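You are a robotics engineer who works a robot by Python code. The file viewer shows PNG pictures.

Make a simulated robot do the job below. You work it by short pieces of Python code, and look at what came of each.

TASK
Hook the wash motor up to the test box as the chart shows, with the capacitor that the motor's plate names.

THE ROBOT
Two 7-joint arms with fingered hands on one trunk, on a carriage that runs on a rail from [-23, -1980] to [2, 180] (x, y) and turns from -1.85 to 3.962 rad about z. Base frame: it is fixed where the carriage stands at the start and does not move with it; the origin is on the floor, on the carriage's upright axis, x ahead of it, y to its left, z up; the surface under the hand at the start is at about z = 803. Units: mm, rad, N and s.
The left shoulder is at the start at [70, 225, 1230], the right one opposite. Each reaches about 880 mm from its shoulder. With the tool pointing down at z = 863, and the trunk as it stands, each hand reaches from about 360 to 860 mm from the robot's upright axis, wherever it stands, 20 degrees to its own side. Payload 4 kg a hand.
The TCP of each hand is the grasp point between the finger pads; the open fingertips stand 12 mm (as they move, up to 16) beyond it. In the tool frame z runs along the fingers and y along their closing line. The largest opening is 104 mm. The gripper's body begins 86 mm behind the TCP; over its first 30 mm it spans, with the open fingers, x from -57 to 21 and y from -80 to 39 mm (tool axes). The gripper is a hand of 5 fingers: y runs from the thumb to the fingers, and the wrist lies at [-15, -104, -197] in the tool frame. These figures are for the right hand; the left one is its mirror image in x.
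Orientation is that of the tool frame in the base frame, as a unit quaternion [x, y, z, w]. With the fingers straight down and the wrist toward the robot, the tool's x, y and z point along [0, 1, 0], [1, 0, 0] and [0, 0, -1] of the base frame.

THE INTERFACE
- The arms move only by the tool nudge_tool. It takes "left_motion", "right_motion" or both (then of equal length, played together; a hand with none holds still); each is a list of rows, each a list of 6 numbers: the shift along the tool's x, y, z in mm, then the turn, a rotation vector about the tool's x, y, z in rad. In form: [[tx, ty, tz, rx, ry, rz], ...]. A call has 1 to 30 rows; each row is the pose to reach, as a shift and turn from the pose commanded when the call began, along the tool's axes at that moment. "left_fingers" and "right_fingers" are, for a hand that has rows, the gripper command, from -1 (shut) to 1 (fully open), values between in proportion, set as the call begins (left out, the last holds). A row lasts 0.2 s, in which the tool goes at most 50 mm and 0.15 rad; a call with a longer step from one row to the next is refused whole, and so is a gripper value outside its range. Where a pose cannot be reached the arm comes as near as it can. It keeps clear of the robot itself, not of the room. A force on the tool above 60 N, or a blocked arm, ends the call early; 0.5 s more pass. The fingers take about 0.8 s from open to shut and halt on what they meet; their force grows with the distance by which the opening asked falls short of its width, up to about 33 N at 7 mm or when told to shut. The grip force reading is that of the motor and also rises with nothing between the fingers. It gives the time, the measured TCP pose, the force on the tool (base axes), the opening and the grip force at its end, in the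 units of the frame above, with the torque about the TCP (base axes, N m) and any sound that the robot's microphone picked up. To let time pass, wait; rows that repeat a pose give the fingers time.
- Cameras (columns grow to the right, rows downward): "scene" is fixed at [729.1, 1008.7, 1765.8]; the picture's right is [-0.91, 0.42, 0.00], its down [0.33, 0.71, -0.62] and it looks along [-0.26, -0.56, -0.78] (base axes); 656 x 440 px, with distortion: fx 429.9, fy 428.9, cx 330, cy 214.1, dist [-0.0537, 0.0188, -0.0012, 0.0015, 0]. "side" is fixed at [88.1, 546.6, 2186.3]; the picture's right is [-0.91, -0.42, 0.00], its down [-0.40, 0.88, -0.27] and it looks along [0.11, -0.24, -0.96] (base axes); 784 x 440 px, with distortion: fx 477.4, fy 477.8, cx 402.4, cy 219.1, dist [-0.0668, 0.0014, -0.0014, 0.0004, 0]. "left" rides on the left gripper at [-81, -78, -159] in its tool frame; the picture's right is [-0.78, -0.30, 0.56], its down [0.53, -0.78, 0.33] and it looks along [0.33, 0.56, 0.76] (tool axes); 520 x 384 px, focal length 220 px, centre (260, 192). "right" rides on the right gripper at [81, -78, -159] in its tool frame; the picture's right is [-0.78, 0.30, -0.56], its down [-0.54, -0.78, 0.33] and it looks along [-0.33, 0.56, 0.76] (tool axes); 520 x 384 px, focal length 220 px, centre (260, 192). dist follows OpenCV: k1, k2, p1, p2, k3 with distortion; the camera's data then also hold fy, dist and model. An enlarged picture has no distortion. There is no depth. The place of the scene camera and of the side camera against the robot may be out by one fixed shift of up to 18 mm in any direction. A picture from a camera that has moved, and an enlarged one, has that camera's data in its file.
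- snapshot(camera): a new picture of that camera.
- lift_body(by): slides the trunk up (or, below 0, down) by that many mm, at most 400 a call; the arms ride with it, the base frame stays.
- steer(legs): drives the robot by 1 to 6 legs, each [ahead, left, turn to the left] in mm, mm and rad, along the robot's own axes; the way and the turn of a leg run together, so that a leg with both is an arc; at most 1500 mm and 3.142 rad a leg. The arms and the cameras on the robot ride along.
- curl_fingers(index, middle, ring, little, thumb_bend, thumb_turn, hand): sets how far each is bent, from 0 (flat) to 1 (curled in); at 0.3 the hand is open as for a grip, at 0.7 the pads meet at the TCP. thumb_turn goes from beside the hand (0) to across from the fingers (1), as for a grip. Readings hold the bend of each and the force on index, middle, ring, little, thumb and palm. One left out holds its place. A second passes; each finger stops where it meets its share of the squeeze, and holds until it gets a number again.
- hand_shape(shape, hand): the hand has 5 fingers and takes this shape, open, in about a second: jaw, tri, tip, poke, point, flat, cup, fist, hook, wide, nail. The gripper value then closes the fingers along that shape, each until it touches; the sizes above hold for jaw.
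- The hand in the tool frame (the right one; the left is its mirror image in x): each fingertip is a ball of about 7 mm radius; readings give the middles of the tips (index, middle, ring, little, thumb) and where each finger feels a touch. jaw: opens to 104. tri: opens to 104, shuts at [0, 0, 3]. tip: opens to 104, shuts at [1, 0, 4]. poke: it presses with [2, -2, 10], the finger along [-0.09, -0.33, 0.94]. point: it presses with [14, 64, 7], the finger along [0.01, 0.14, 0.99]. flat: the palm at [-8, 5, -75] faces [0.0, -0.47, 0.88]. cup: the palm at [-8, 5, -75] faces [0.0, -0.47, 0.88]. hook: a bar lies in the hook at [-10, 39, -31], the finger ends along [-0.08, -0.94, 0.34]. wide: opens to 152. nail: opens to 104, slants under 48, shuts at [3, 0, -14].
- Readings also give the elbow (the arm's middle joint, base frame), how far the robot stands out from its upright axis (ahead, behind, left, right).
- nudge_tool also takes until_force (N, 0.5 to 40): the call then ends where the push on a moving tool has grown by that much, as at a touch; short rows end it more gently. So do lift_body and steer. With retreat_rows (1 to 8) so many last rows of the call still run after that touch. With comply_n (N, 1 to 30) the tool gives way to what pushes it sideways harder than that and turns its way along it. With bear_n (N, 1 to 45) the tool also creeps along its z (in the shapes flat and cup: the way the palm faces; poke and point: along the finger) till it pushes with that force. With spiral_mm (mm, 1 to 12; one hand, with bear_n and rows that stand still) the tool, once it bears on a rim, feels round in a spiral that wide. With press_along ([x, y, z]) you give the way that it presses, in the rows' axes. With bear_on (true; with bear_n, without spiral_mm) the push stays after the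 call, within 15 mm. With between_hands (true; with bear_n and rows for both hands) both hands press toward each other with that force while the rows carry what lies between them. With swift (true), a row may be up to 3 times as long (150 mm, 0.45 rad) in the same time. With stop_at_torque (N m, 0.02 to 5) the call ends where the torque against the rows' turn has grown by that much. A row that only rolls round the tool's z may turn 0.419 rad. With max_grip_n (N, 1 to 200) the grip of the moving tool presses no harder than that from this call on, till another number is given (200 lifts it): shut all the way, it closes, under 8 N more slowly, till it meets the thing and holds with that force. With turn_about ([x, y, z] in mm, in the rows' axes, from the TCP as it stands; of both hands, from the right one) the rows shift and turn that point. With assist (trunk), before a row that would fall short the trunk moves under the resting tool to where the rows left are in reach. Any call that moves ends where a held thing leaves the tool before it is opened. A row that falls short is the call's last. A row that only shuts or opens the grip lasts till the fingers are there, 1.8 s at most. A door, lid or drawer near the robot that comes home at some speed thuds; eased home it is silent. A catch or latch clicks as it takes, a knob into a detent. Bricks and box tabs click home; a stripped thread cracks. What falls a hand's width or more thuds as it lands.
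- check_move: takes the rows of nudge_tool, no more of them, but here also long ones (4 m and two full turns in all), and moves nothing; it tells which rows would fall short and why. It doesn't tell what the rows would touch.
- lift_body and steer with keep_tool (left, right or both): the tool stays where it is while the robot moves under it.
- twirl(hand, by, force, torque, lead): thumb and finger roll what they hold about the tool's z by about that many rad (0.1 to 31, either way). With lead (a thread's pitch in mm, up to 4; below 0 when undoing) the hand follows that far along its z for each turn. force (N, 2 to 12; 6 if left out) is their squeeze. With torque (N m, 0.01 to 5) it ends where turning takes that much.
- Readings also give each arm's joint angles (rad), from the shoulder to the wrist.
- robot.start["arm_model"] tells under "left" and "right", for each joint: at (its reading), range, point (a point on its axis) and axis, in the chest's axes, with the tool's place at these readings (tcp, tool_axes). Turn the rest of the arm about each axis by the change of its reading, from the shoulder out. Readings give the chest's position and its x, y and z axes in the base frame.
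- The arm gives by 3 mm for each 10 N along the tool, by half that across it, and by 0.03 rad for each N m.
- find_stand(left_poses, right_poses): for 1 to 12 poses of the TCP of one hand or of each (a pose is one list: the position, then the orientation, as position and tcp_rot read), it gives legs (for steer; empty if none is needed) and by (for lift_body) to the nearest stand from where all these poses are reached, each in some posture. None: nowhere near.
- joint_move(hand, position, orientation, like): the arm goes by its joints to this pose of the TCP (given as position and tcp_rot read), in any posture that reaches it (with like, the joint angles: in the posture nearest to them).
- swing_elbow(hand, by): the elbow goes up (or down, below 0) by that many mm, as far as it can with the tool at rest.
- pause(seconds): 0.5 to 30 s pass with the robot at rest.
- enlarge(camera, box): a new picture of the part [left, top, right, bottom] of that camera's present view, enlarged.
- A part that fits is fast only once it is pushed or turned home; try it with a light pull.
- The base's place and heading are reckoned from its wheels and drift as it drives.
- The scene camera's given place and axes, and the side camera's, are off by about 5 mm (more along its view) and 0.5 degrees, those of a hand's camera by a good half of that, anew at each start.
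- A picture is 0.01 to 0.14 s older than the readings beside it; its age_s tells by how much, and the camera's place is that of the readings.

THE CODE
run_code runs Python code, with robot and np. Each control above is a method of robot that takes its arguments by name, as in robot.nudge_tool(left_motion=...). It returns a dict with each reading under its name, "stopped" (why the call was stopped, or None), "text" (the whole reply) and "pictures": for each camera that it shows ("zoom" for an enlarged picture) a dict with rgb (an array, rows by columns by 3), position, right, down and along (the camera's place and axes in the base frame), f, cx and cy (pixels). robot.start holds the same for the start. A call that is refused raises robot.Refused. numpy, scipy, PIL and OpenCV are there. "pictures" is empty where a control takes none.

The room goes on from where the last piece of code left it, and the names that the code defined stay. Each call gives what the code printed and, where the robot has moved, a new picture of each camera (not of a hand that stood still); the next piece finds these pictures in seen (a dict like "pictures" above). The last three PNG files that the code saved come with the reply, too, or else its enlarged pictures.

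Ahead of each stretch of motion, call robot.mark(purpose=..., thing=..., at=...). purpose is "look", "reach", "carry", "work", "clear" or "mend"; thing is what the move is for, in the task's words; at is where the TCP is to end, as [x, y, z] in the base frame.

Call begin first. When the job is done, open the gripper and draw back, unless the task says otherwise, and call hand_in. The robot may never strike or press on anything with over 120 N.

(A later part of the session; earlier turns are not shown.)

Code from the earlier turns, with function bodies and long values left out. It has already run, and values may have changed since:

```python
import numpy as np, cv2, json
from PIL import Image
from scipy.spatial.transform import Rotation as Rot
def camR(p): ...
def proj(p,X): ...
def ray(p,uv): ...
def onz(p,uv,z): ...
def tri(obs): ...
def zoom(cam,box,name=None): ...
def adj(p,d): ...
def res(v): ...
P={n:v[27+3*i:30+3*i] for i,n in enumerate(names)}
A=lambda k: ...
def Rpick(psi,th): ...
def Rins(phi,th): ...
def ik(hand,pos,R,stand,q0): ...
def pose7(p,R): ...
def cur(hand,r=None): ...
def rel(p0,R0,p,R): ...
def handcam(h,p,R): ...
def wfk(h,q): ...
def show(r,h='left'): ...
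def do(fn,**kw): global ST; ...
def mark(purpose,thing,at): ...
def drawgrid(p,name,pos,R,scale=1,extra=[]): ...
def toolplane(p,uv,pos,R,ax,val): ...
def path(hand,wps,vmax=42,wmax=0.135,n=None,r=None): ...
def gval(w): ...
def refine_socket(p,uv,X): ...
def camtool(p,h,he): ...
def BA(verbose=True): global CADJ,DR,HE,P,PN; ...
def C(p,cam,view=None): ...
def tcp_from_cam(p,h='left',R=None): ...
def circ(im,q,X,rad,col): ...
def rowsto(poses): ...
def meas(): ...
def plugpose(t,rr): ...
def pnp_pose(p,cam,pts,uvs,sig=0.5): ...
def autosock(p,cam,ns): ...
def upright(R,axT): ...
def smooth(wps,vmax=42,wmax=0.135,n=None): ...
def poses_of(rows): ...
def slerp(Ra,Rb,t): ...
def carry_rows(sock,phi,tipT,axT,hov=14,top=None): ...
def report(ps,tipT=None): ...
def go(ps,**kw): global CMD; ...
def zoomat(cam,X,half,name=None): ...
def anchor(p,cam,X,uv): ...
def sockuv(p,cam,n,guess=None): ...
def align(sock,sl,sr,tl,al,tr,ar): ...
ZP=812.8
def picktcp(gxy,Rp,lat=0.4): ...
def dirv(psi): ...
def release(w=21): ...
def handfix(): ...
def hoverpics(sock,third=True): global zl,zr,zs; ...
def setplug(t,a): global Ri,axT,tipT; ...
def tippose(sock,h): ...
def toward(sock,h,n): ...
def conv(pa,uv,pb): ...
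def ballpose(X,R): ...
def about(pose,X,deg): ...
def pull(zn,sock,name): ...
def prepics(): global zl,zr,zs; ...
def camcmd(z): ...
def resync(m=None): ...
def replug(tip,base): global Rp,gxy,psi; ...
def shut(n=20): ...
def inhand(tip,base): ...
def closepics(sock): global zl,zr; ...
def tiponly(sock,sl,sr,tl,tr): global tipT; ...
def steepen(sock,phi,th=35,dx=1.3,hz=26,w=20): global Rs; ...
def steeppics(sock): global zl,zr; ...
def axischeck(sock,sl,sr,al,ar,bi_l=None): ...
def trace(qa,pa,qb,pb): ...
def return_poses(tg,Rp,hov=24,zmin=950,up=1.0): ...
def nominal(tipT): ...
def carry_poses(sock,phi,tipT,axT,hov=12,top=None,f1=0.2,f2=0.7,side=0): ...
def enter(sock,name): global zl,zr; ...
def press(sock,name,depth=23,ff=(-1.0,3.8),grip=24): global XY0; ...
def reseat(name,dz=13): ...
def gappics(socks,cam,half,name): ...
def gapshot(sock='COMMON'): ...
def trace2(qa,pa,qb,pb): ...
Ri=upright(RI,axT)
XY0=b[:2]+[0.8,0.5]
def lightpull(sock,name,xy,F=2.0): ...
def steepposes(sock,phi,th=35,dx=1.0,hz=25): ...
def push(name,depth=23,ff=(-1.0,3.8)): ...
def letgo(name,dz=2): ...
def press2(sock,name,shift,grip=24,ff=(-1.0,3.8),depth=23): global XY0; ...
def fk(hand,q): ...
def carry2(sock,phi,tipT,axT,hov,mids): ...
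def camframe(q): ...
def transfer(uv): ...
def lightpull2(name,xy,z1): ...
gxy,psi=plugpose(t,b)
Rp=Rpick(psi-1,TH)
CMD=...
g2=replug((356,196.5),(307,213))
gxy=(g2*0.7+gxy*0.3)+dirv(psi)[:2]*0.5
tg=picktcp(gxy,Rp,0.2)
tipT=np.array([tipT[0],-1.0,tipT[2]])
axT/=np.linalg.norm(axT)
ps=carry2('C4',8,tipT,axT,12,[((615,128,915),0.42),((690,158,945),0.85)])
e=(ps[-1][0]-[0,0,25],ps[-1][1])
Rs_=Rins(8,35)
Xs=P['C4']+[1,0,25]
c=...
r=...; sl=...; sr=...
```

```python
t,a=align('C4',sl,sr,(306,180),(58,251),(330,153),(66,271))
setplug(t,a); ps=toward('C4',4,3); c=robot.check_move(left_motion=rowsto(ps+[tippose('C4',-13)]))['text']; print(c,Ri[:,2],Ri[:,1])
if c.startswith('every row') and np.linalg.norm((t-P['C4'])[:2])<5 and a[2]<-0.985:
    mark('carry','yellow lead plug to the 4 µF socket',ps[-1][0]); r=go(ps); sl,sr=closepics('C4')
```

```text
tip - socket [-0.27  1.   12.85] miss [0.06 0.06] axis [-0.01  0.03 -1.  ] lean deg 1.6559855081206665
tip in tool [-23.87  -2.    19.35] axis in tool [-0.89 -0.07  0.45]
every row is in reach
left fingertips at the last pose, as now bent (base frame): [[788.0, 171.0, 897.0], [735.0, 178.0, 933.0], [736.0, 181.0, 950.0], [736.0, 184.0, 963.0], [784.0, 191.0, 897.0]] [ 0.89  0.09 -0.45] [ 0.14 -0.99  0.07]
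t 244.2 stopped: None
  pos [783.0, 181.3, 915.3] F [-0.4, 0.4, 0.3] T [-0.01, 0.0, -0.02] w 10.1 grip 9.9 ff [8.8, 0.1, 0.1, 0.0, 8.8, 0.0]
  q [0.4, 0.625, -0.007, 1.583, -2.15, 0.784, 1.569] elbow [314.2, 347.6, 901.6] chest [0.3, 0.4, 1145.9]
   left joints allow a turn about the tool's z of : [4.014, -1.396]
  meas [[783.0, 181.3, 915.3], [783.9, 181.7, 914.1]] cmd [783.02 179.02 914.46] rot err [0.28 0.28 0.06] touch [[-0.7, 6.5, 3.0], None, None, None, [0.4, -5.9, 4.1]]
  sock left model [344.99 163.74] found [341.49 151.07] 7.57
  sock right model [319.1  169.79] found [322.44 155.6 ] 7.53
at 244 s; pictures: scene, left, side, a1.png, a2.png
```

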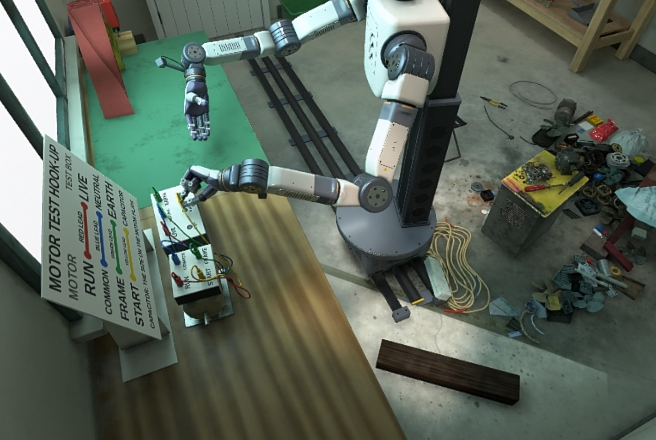

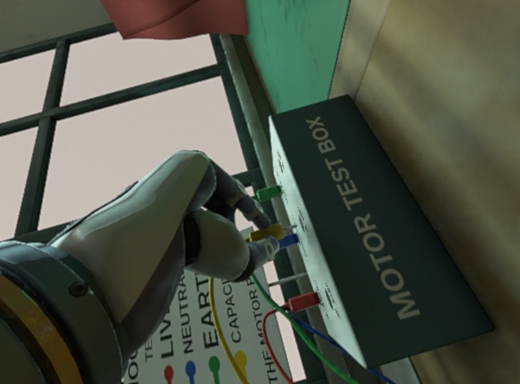

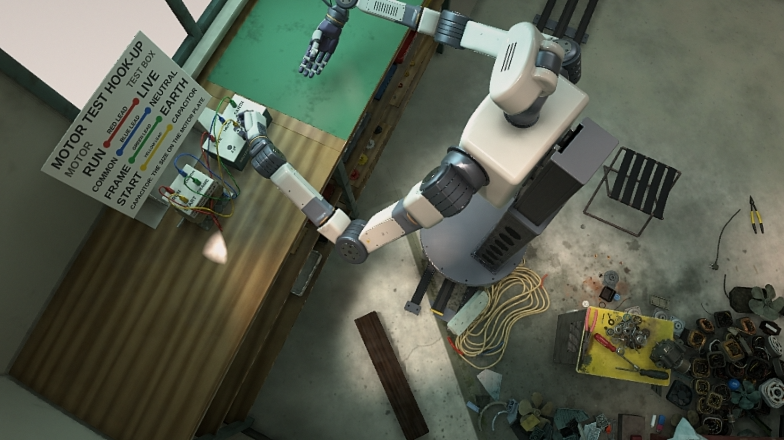

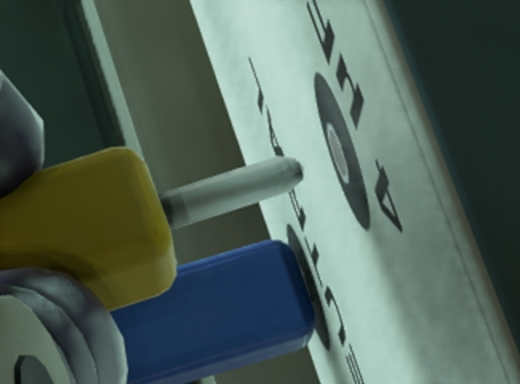

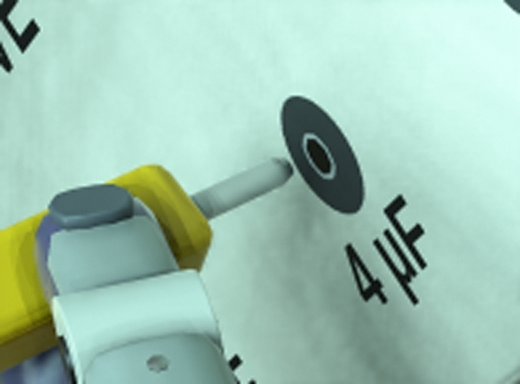

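```python
t=tiponly('C4',sl,sr,(303,169),(292,166))
if np.linalg.norm((t-P['C4'])[:2])<1.8: r=enter('C4','yellow lead plug into the 4 µF socket')
```

```text
tip - socket [0.49 0.45 3.81] [0.08 0.08]
t 246.1 stopped: None
  pos [781.0, 179.8, 901.7] F [0.3, -0.9, 5.3] T [0.04, -0.03, -0.04] w 9.5 grip 9.5 ff [9.2, 0.1, 0.0, 0.0, 9.1, 0.0]
  q [0.375, 0.613, -0.007, 1.571, -2.14, 0.747, 1.538] elbow [305.4, 345.5, 898.6] chest [-0.7, -0.2, 1147.0]
   left joints allow a turn about the tool's z of : [4.014, -1.396]
  meas [[781.0, 179.8, 901.7], [781.9, 180.2, 901.6]] cmd [782.53 178.58 897.65] rot err [ 0.27 -0.38  0.18] touch [[-0.4, 5.7, 2.6], None, None, None, [0.1, -6.7, 2.5]]
[[-0.7, 9.7, 3.6], [8.2, -2.5, -59.0], [25.0, -3.5, -65.6], [37.3, -5.8, -71.4], [0.3, -10.9, 1.9]]
at 246 s; pictures: scene, left, side, a1.png, a2.png
```

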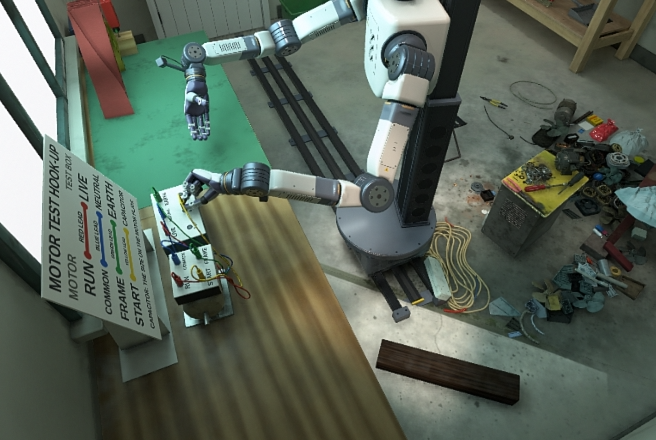

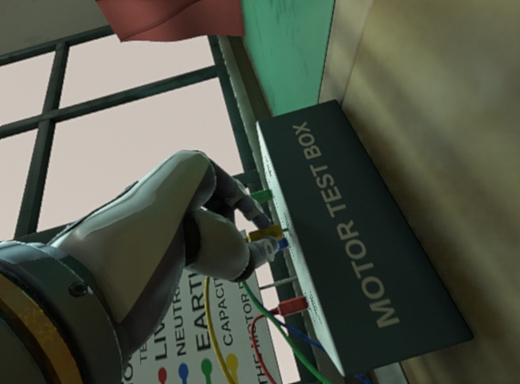

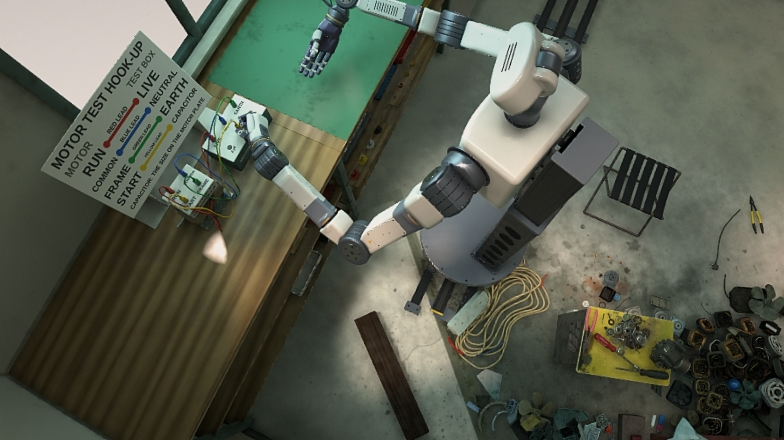

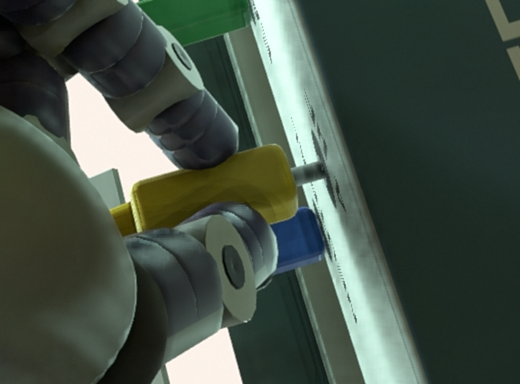

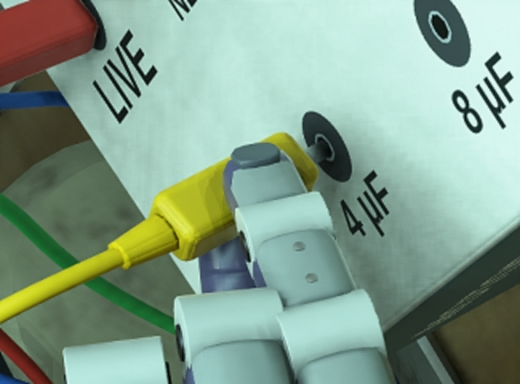

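```python
pv=steepposes('C4',8,dx=1.0); c=robot.check_move(left_motion=rowsto(pv+[(pv[-1][0]-[0,0,23],pv[-1][1])]))['text']; print(c)
if c.startswith('every row'):
    mark('reach','yellow lead plug in the 4 µF socket, hold for pressing',pv[-1][0])
    r=steepen('C4',8,dx=1.0,hz=25); steeppics('C4')
```

```text
every row is in reach
left fingertips at the last pose, as now bent (base frame): [[792.0, 171.0, 883.0], [762.0, 179.0, 940.0], [772.0, 182.0, 954.0], [778.0, 185.0, 966.0], [789.0, 192.0, 885.0]]
from [785.59 179.2  900.04] to [790.41 179.66 905.34] lat 0.35499495166511297
t 247.9 stopped: None
  pos [788.6, 181.5, 910.4] F [0.0, 1.0, 0.1] T [0.0, -0.02, -0.01] w 19.6 grip 0.0 ff [0.0, 0.0, 0.1, 0.0, 0.0, 0.0]
  q [0.745, 0.648, -0.152, 1.295, -2.086, 1.253, 1.772] elbow [383.1, 329.5, 958.0] chest [-0.2, 0.3, 1147.6]
   left joints allow a turn about the tool's z of : [4.538, -1.047]
  meas [[788.6, 181.5, 910.4], [788.3, 181.2, 909.6]] cmd [788.46 179.08 908.21] rot err [0.2  0.14 0.12] touch None
[[-0.4, 16.7, 4.0], [7.8, -4.2, -47.5], [24.6, -6.9, -54.2], [35.9, -9.7, -62.9], [0.6, -16.9, 2.7]]
socket model [[340.88 179.14]] [[348.5  146.16]]
at 248 s; pictures: scene, left, side, a1.png, a2.png
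```

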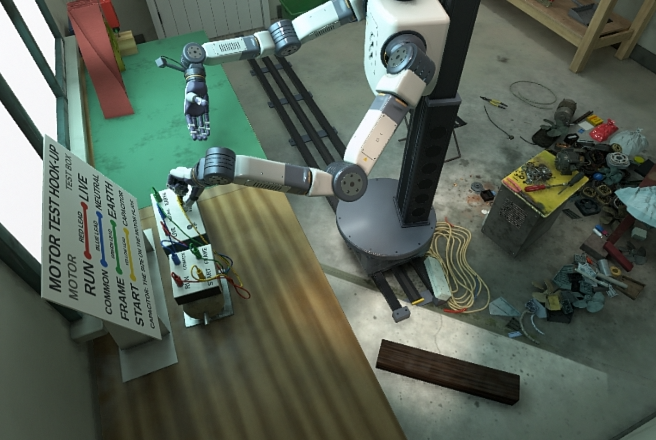

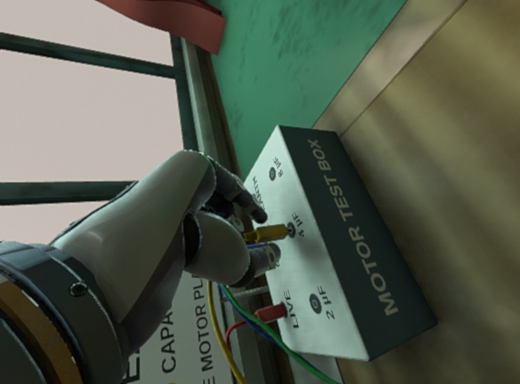

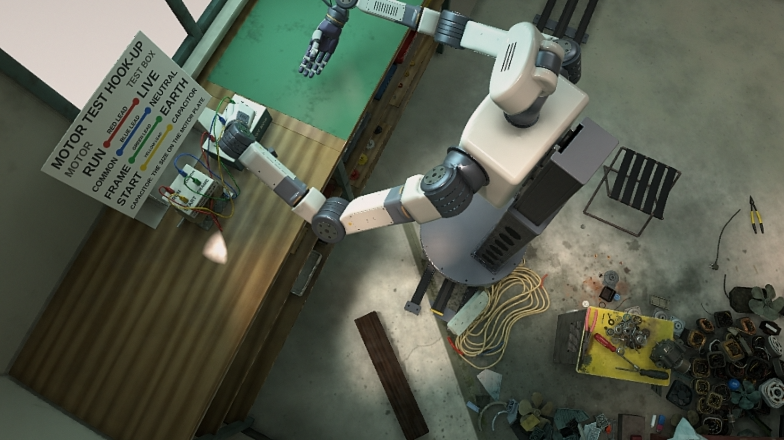

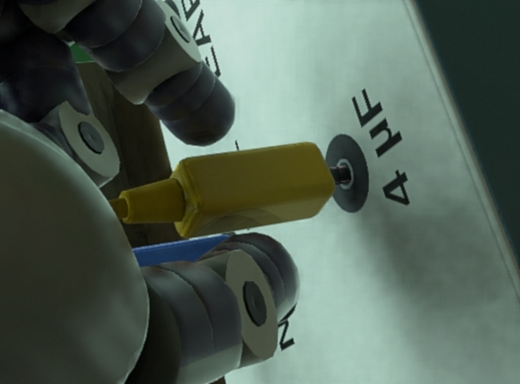

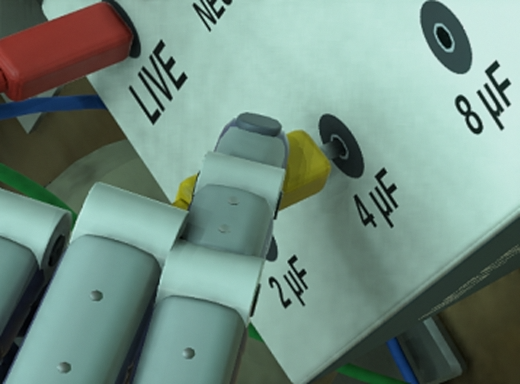

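```python
d=axischeck('C4',(347,173),(342,146),(122,208),(290,170))
```

```text
up axis [0.01 0.02 1.  ] height 26.61831740139405 axis minus pinch [ 0.1  -1.18 -0.  ] along h -0.06987687586750548 along y 1.1829030969711334
at 248 s; pictures: a1.png
```

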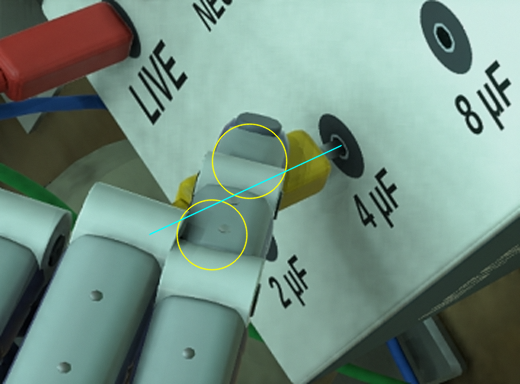

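```python
zclose=CMD[0][2]
r=press2('C4','yellow lead plug into the 4 µF socket',(0,0),ff=(-0.2,1.6)); steeppics('C4')
```

```text
t 249.3 stopped: None
  pos [788.9, 181.2, 910.4] F [-0.3, -0.9, -0.8] T [-0.06, -0.02, -0.01] w 6.4 grip 24.2 ff [23.4, 0.0, 0.0, 0.0, 22.2, 0.0]
  q [0.745, 0.648, -0.152, 1.295, -2.086, 1.25, 1.772] elbow [383.1, 329.5, 958.0] chest [-0.1, 0.1, 1147.6]
   left joints allow a turn about the tool's z of : [4.538, -1.047]
  meas [[788.9, 181.2, 910.4], [789.0, 180.9, 910.0]] cmd [788.46 179.08 908.21] rot err [ 0.1  -0.01  0.09] touch [[-2.8, 6.1, 4.0], None, None, None, [-0.5, -5.6, 1.8]]
[[ -1.9   9.    4.5]
 [  8.3  -3.9 -52. ]
 [ 25.3  -7.4 -60.2]
 [ 36.4  -6.7 -66.7]
 [ -0.5 -11.1   1.9]]
t 251.7 stopped: None
  pos [786.9, 180.0, 900.4] F [0.8, -2.0, 19.1] T [-0.13, -0.05, 0.01] w 6.9 grip 24.1 ff [26.1, 0.0, 0.0, 0.0, 24.0, 0.0]
  q [0.717, 0.644, -0.145, 1.292, -2.077, 1.21, 1.747] elbow [378.2, 332.1, 954.7] chest [-3.7, -0.9, 1146.8]
   left joints allow a turn about the tool's z of : [4.363, -1.047]
   heard : snap
  meas [[786.9, 180.0, 900.4], [787.4, 179.8, 900.6]] cmd [788.26 180.68 885.21] rot err [-0.33 -1.13  0.17] touch [[-0.8, 5.6, 4.3], None, None, None, [2.0, -6.3, 2.0]]
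[[-1.7, 9.4, 4.1], [8.1, -1.7, -57.9], [25.3, -5.1, -65.0], [36.6, -5.8, -69.9], [2.6, -10.6, 2.0]]
socket model [[344.74 180.48]] [[346.9  147.38]]
at 252 s; pictures: scene, left, side, a1.png, a2.png
```

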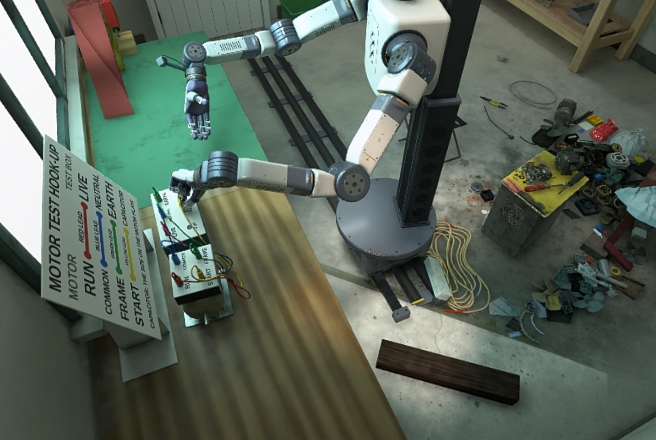

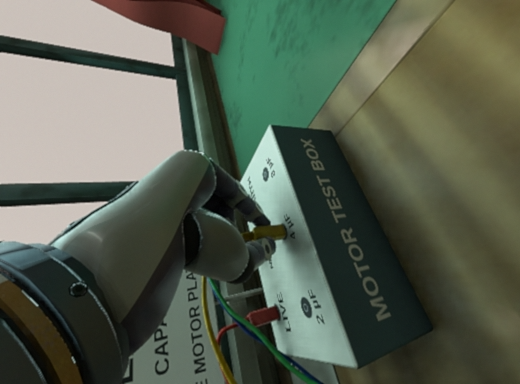

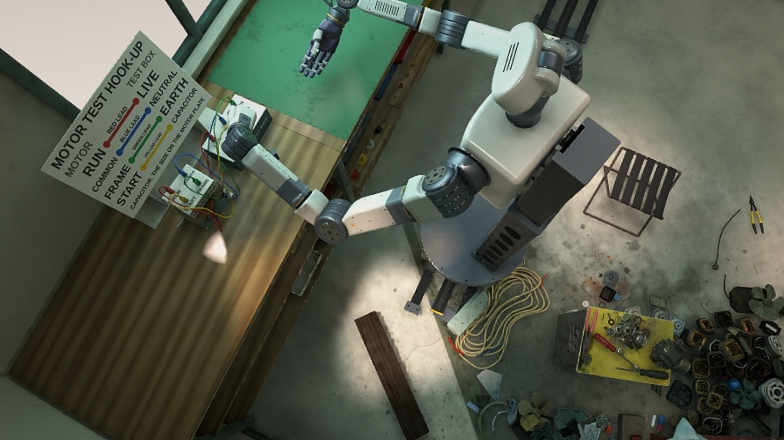

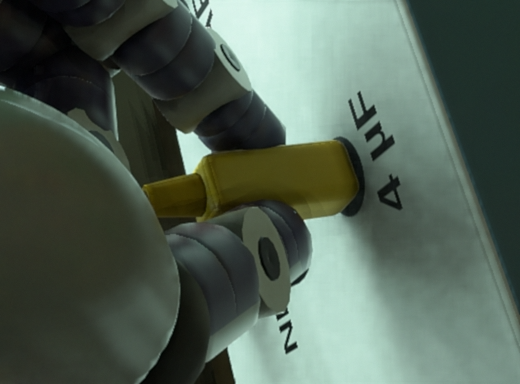

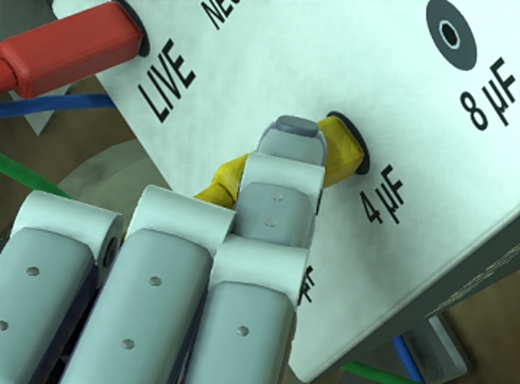

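```python
r=lightpull2('yellow lead plug in the 4 µF socket',XY0+[0,-0.4],zclose-2.9); steeppics('C4')
```

```text
t 253.2 stopped: None
  pos [789.4, 180.0, 903.0] F [-1.5, -0.6, -0.9] T [-0.07, 0.01, 0.02] w 6.6 grip 24.0 ff [22.6, 0.1, 0.0, 0.0, 21.8, 0.0]
  q [0.74, 0.648, -0.159, 1.29, -2.082, 1.239, 1.768] elbow [381.6, 328.8, 958.5] chest [0.8, 0.2, 1147.3]
   left joints allow a turn about the tool's z of : [4.538, -1.047]
  meas [[789.4, 180.0, 903.0], [789.7, 180.0, 903.8]] cmd [788.46 178.68 905.31] rot err [0.05 0.13 0.19] touch [[-1.0, 4.4, 4.6], None, None, None, [-0.3, -6.4, 2.0]]
mean [-1.02, -0.97, -0.2]
socket model [[345.2  182.13]] [[349.06 145.9 ]]
at 253 s; pictures: scene, right, side, a1.png, a2.png
```

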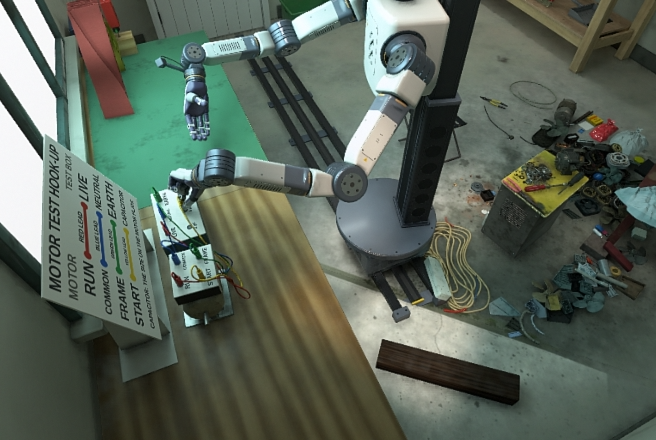

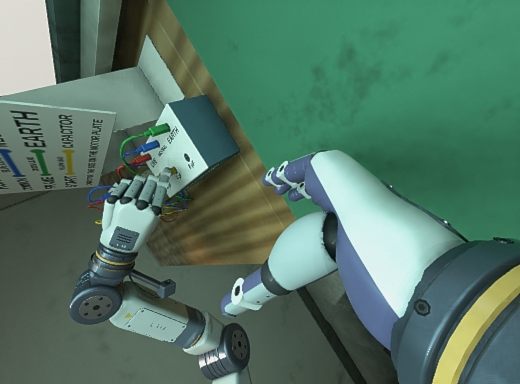

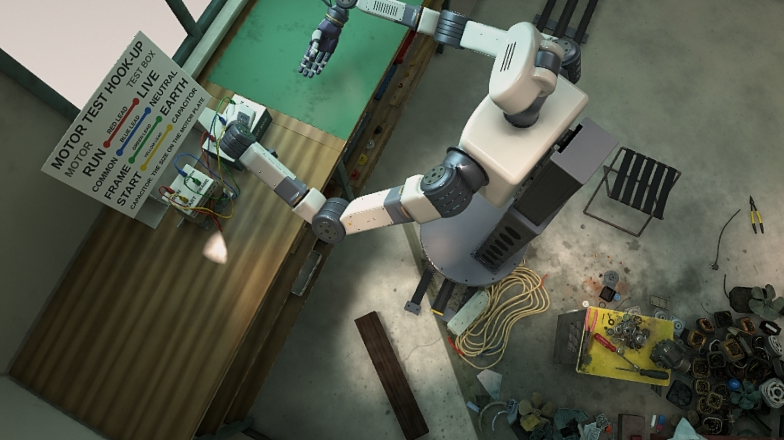

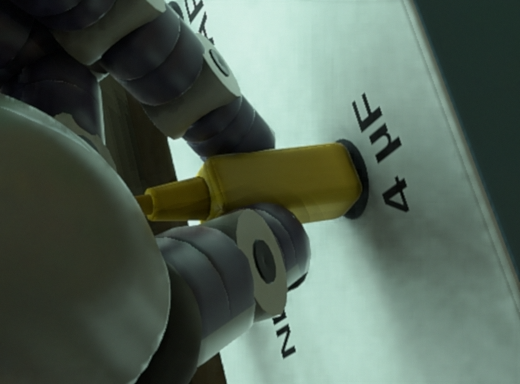

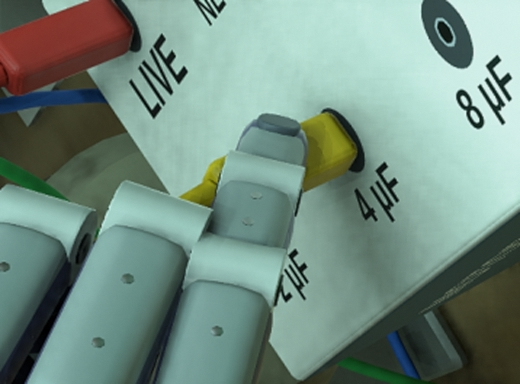

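```python
r=go([(CMD[0]+[0,0,1.1],CMD[1])]*3); print(r.get('left_mean force'))
gappics(['EARTH','NEUTRAL','LIVE','C4'],'right',9,'a1.png'); gappics(['RUN','COMMON','START','FRAME'],'scene',7,'a2.png'); gappics(['EARTH','NEUTRAL','LIVE','C4'],'scene',7,'a3.png')
```

```text
t 253.8 stopped: None
  pos [789.7, 180.2, 903.4] F [-0.7, -2.1, -3.4] T [-0.07, -0.03, 0.01] w 6.6 grip 24.0 ff [22.7, 0.1, 0.0, 0.0, 21.4, 0.0]
  q [0.74, 0.649, -0.157, 1.292, -2.082, 1.241, 1.77] elbow [382.7, 331.5, 960.3] chest [1.2, 0.2, 1147.3]
   left joints allow a turn about the tool's z of : [4.538, -1.047]
  meas [[789.7, 180.2, 903.4], [789.8, 180.5, 904.6]] cmd [788.46 178.68 906.41] rot err [-0.02  0.13  0.05] touch [[-0.9, 5.4, 3.6], None, None, None, [-0.1, -7.0, 2.4]]
[-0.63, -1.65, -2.94]
at 254 s; pictures: scene, side, a1.png, a2.png, a3.png
```

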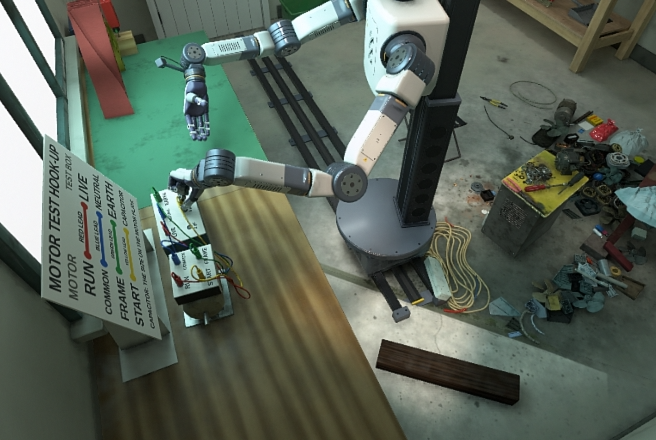

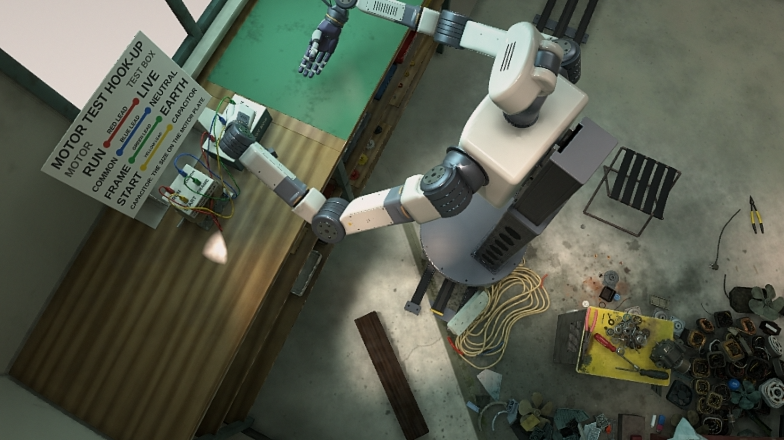

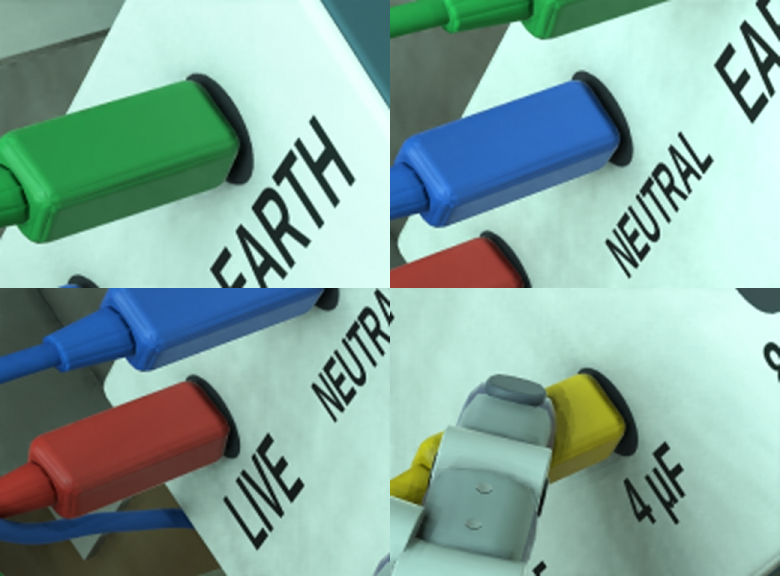

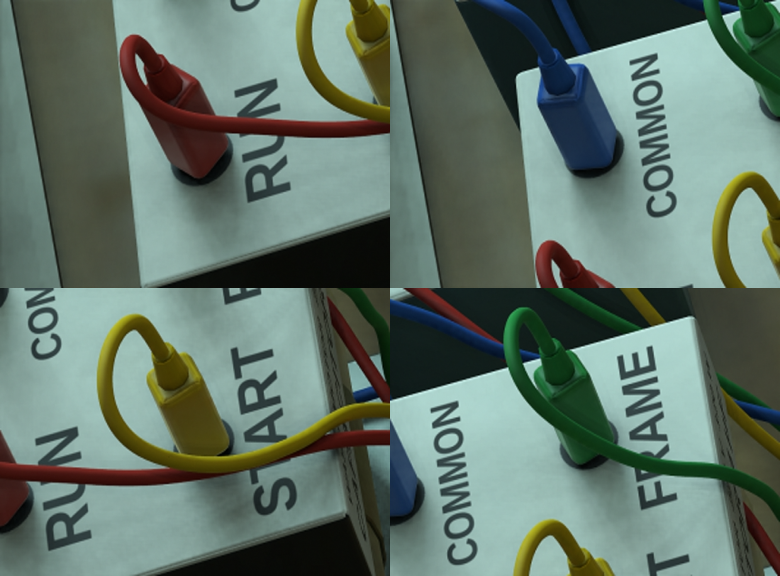

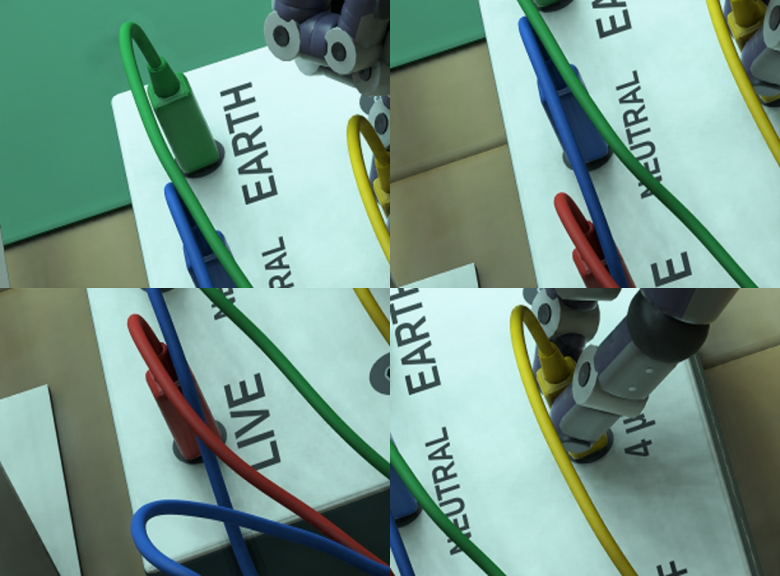

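```python
b=CMD[0].copy(); R=CMD[1].copy()
mark('work','yellow lead plug in the 4 µF socket, ease the pull off',b-[0,0,8])
r=go([(b-[0,0,4],R),(b-[0,0,8],R)])
r=letgo('yellow lead plug in the 4 µF socket',dz=-3)
if r['stopped'] is None and r['left_width']>16:
    p0,R0=CMD; back=-R0[:,2]; hh=np.r_[back[:2],0]/np.linalg.norm(back[:2])
    ps=poses_of(smooth([(p0+back*16+hh*9,R0),(p0+back*55+hh*30,R0),(p0+back*90+hh*70,R0)])); report(ps)
    mark('clear','yellow lead plug in the 4 µF socket',ps[-1][0]); r=go(ps)
gappics(['EARTH','NEUTRAL','LIVE','C4'],'right',7,'a1.png'); gappics(['RUN','COMMON','START','FRAME'],'right',5,'a2.png'); gappics(['EARTH','NEUTRAL','LIVE','C4'],'left',14,'a3.png')
```

```text
t 254.5 stopped: None
  pos [788.5, 179.3, 902.9] F [0.0, -1.2, 0.6] T [-0.07, -0.01, 0.04] w 6.6 grip 23.6 ff [23.4, 0.0, 0.1, 0.1, 22.4, 0.0]
  q [0.731, 0.648, -0.155, 1.29, -2.08, 1.227, 1.763] elbow [381.6, 330.8, 957.7] chest [-1.1, -0.1, 1147.1]
   left joints allow a turn about the tool's z of : [4.538, -1.047]
  meas [[788.5, 179.3, 902.9], [788.6, 180.7, 902.0]] cmd [788.46 178.68 898.41] rot err [ 0.   -0.24  0.05] touch [[-1.5, 5.2, 3.9], None, None, None, [0.9, -5.7, 1.3]]
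t 255.6 stopped: None
  pos [790.1, 181.0, 902.9] F [0.5, -0.3, 0.2] T [-0.01, 0.01, 0.0] w 20.6 grip 0.0 ff [0.1, 0.0, 0.0, 0.0, 0.1, 0.0]
  q [0.737, 0.649, -0.159, 1.288, -2.082, 1.234, 1.765] elbow [380.2, 331.7, 957.0] chest [-0.6, 0.3, 1146.9]
   left joints allow a turn about the tool's z of : [4.538, -1.047]
  meas [[790.1, 181.0, 902.9], [788.9, 181.3, 902.4]] cmd [788.46 178.68 901.41] rot err [ 0.21 -0.    0.12] touch None
[757. 174. 925.] tip  cam [ 590.  230. 1009.] wrist [ 643.  263. 1095.]
[725. 170. 948.] tip  cam [ 558.  225. 1032.] wrist [ 611.  259. 1118.]
[690. 165. 966.] tip  cam [ 523.  220. 1050.] wrist [ 576.  254. 1136.]
[668. 162. 975.] tip  cam [ 501.  217. 1059.] wrist [ 554.  251. 1145.]
t 257.0 stopped: None
  pos [669.0, 163.6, 976.2] F [0.1, 0.8, -0.4] T [0.03, 0.04, -0.03] w 18.2 grip 0.0 ff [0.1, 0.1, 0.1, 0.1, 0.1, 0.0]
  q [0.536, 0.789, -0.042, 1.868, -2.051, 1.417, 2.149] elbow [337.0, 384.4, 952.2] chest [0.7, 1.1, 1146.6]
   left joints allow a turn about the tool's z of : [4.538, -1.047]
  meas [[669.0, 163.6, 976.2], [669.7, 164.7, 976.1]] cmd [668.03 161.75 975.13] rot err [ 0.21 -0.    0.12] touch None
at 257 s; pictures: scene, left, side, a1.png, a2.png, a3.png
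```

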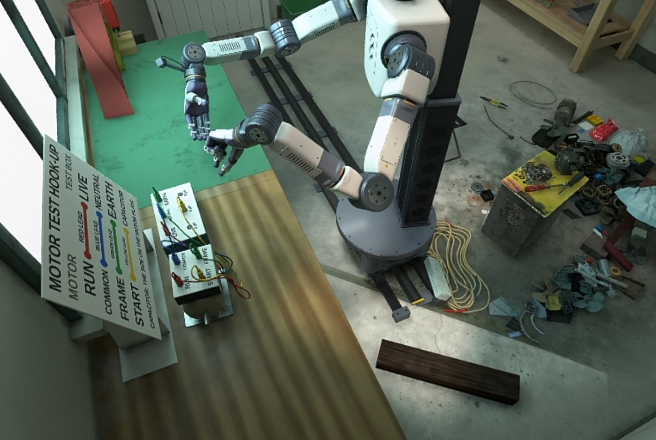

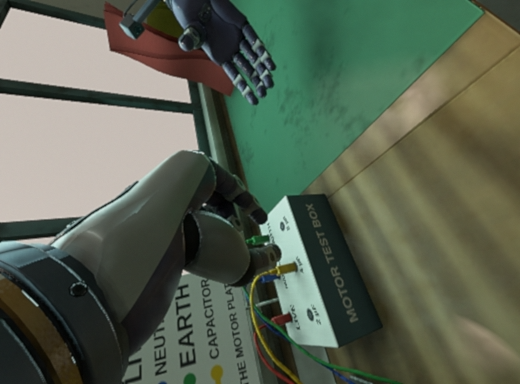

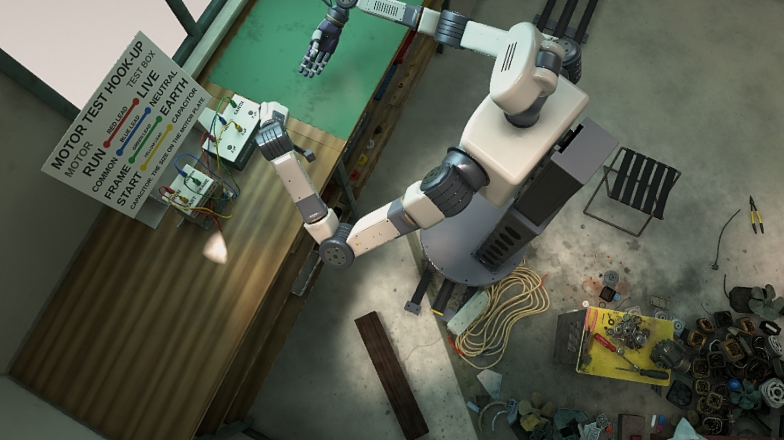

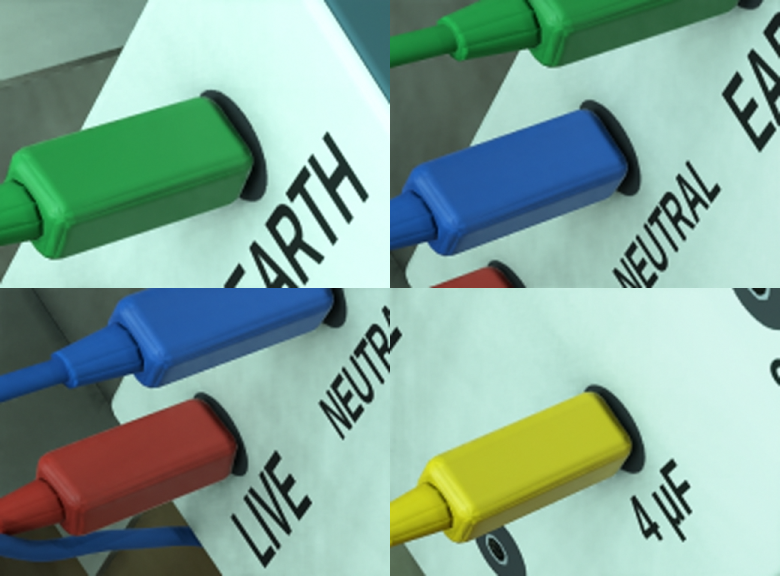

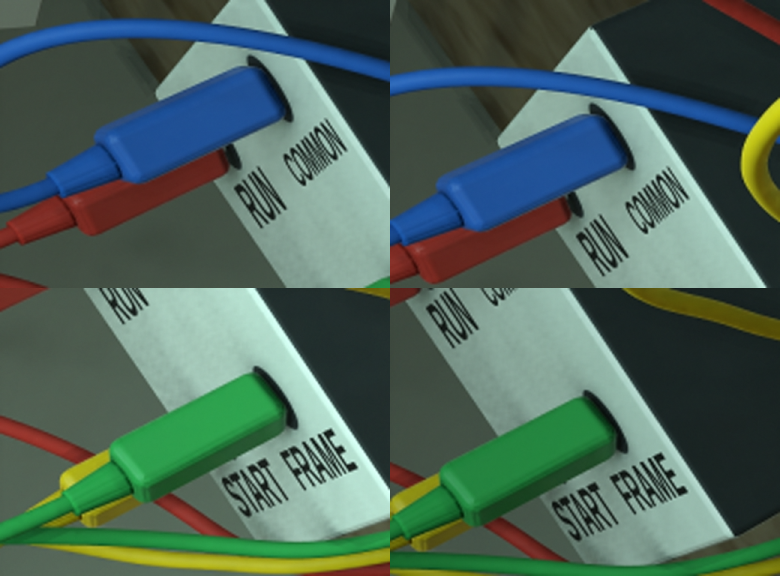

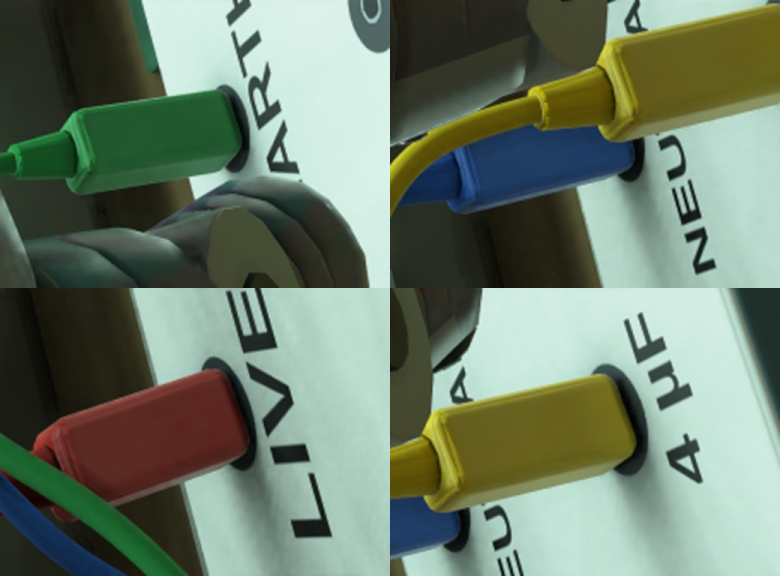

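```python
from scipy.optimize import minimize
from scipy.spatial import ConvexHull
def rbox(hw=5.85,rr=1.6,L=30):
    pts=[]
    for sx in(-1,1):
        for sy in(-1,1):
            for sz,z0 in((-1,rr),(1,L-rr)):
                for a_ in np.linspace(0,np.pi/2,4):
                    for e_ in np.linspace(0,np.pi/2,4):
                        pts.append([sx*(hw-rr+rr*np.cos(a_)*np.cos(e_)),sy*(hw-rr+rr*np.sin(a_)*np.cos(e_)),z0+sz*rr*np.sin(e_)])
    return np.array(pts)
RB=rbox()
COL=dict(RUN='r',LIVE='r',COMMON='b',NEUTRAL='b',FRAME='g',EARTH='g',START='y',C4='y')
def masks(rgb,c):
    hsv=cv2.cvtColor(rgb,cv2.COLOR_RGB2HSV).astype(float); H,Sx,V=hsv[...,0]*2,hsv[...,1]/255,hsv[...,2]/255
    hue={'r':(H<22)|(H>340),'y':(H>40)&(H<75),'g':(H>105)&(H<155),'b':(H>200)&(H<240)}
    chroma=Sx*V; col={k:hue[k]&(Sx>0.45)&(chroma>0.07) for k in hue}
    other=np.any([col[k] for k in col if k!=c],axis=0)
    return col[c],other,V
def fill(poly,shape):
    m=np.zeros(shape,np.uint8); cv2.fillPoly(m,[np.round((poly-0.5)*16).astype(np.int32)],255,cv2.LINE_AA,4); return m/255.
def gapfit(name,cam,half,yaw0=10):
    S0=P[name]; z=zoomat(cam,S0+[0,0,8],half); q=C(z,cam); pl,oth,V=masks(z['rgb'],COL[name]); sh=pl.shape
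    th=np.linspace(0,2*np.pi,48); ring=lambda r_:S0+np.c_[r_*np.cos(th),r_*np.sin(th),0*th]
    near=fill(proj(q,ring(11)),sh)>0.5; white=np.percentile(V[near&~pl&~oth],90); dark=(V<0.45*white)&~pl&~oth
    ok=~(cv2.dilate(oth.astype(np.uint8),np.ones((5,5)))>0)
    pts=np.vstack([ring(10.5),ring(10.5)+[0,0,14]]); u=proj(q,pts); roi=(fill(u[ConvexHull(u).vertices],sh)>0.5)&ok
    def model(x):
        Rm=Rot.from_rotvec([x[4]*0.02,x[5]*0.02,0]).as_matrix()@Rot.from_euler('z',x[3]*5,degrees=True).as_matrix()
        u=proj(q,S0+[0,0,x[2]]+(RB+[0,0,7])@Rm.T-[0,0,7])+x[:2]*5; A=fill(u[ConvexHull(u).vertices],sh); D=fill(proj(q,ring(7.5))+x[:2]*5,sh)*(1-A); return A,D
    def cost(x):
        A,D=model(x); return (((A-pl)**2)[roi].sum()+((D-dark)**2)[near&ok].sum())/100+0.3*(x[4]**2+x[5]**2)
    best=None
    for s0 in ([0,0],[0,-2],[0,2]):
        x0=np.r_[s0,0.5,yaw0/5,0,0]; o=minimize(cost,x0,method='Nelder-Mead',options=dict(initial_simplex=np.vstack([x0,x0+np.eye(6)*1.2]),xatol=0.02,fatol=0.02,maxfev=600))
        if best is None or o.fun<best.fun: best=o
    A,D=model(best.x); im=np.ascontiguousarray(z['rgb']).copy()
    for M_,c_ in((A,(255,255,255)),(D,(255,0,255))): cv2.drawContours(im,cv2.findContours((M_>0.5).astype(np.uint8),cv2.RETR_EXTERNAL,cv2.CHAIN_APPROX_NONE)[0],-1,c_,1)
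    print(name,cam,'gap %.2f yaw %.0f cost %.1f'%(best.x[2],best.x[3]*5,best.fun),best.x[[0,1,4,5]].round(1))
    return cv2.resize(im,(390,288),interpolation=cv2.INTER_AREA)
ims=[gapfit(n,'right',h) for n,h in [('EARTH',10),('NEUTRAL',8),('LIVE',7),('C4',9),('COMMON',5),('FRAME',5)]]
Image.fromarray(np.vstack([np.hstack(ims[i:i+3]) for i in (0,3)])).save('a1.png')
ims=[gapfit(n,'scene',7,y) for n,y in [('RUN',25),('COMMON',15),('FRAME',12),('START',12),('EARTH',6),('C4',8)]]
Image.fromarray(np.vstack([np.hstack(ims[i:i+3]) for i in (0,3)])).save('a2.png')
ims=[gapfit(n,'side',7,y) for n,y in [('RUN',25),('COMMON',15),('FRAME',12),('START',12),('EARTH',6),('NEUTRAL',8)]]
Image.fromarray(np.vstack([np.hstack(ims[i:i+3]) for i in (0,3)])).save('a3.png')
```

```text
EARTH right gap 0.76 yaw -2 cost 8.5 [-0.3  3.   0.1  0.3]
NEUTRAL right gap 1.02 yaw -6 cost 5.3 [-0.2  2.7  1.  -0. ]
LIVE right gap 0.82 yaw 2 cost 5.8 [-0.2  2.4  0.9  0.2]
C4 right gap 0.88 yaw -6 cost 14.5 [-0.7  1.9  0.1  0.9]
COMMON right gap 0.21 yaw -6 cost 9.8 [-0.2  2.1 -0.   0.6]
FRAME right gap 0.56 yaw 8 cost 3.2 [-0.4  1.7 -0.1 -0.2]
RUN scene gap 2.95 yaw 24 cost 48.6 [ 0.3  0.3  0.4 -0.9]
COMMON scene gap 1.17 yaw 28 cost 16.2 [-0.1  0.5  0.2  0. ]
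FRAME scene gap 1.20 yaw 6 cost 24.4 [0.4 0.5 0.1 0.3]
START scene gap -4.10 yaw 6 cost 26.8 [0.4 1.5 0.5 0.1]
EARTH scene gap 0.94 yaw 8 cost 29.3 [-0.1  0.   0.3  0.4]
C4 scene gap 1.33 yaw 5 cost 20.8 [-0.1  0.3  0.2  0.7]
RUN side gap 2.60 yaw 36 cost 8.2 [-0.1  0.3  0.9 -0.3]
COMMON side gap 0.62 yaw -14 cost 3.4 [-0.2  0.2  0.6  1.1]
FRAME side gap 1.82 yaw 2 cost 21.7 [-0.2  0.2  0.8  0.2]
START side gap 1.10 yaw 6 cost 11.5 [-0.1  0.3  0.5  0.5]
EARTH side gap 1.37 yaw 3 cost 21.3 [-0.1  0.1 -0.1  0.5]
NEUTRAL side gap 2.37 yaw -14 cost 12.0 [0.2 0.3 0.2 0. ]
at 257 s; pictures: a1.png, a2.png, a3.png
```

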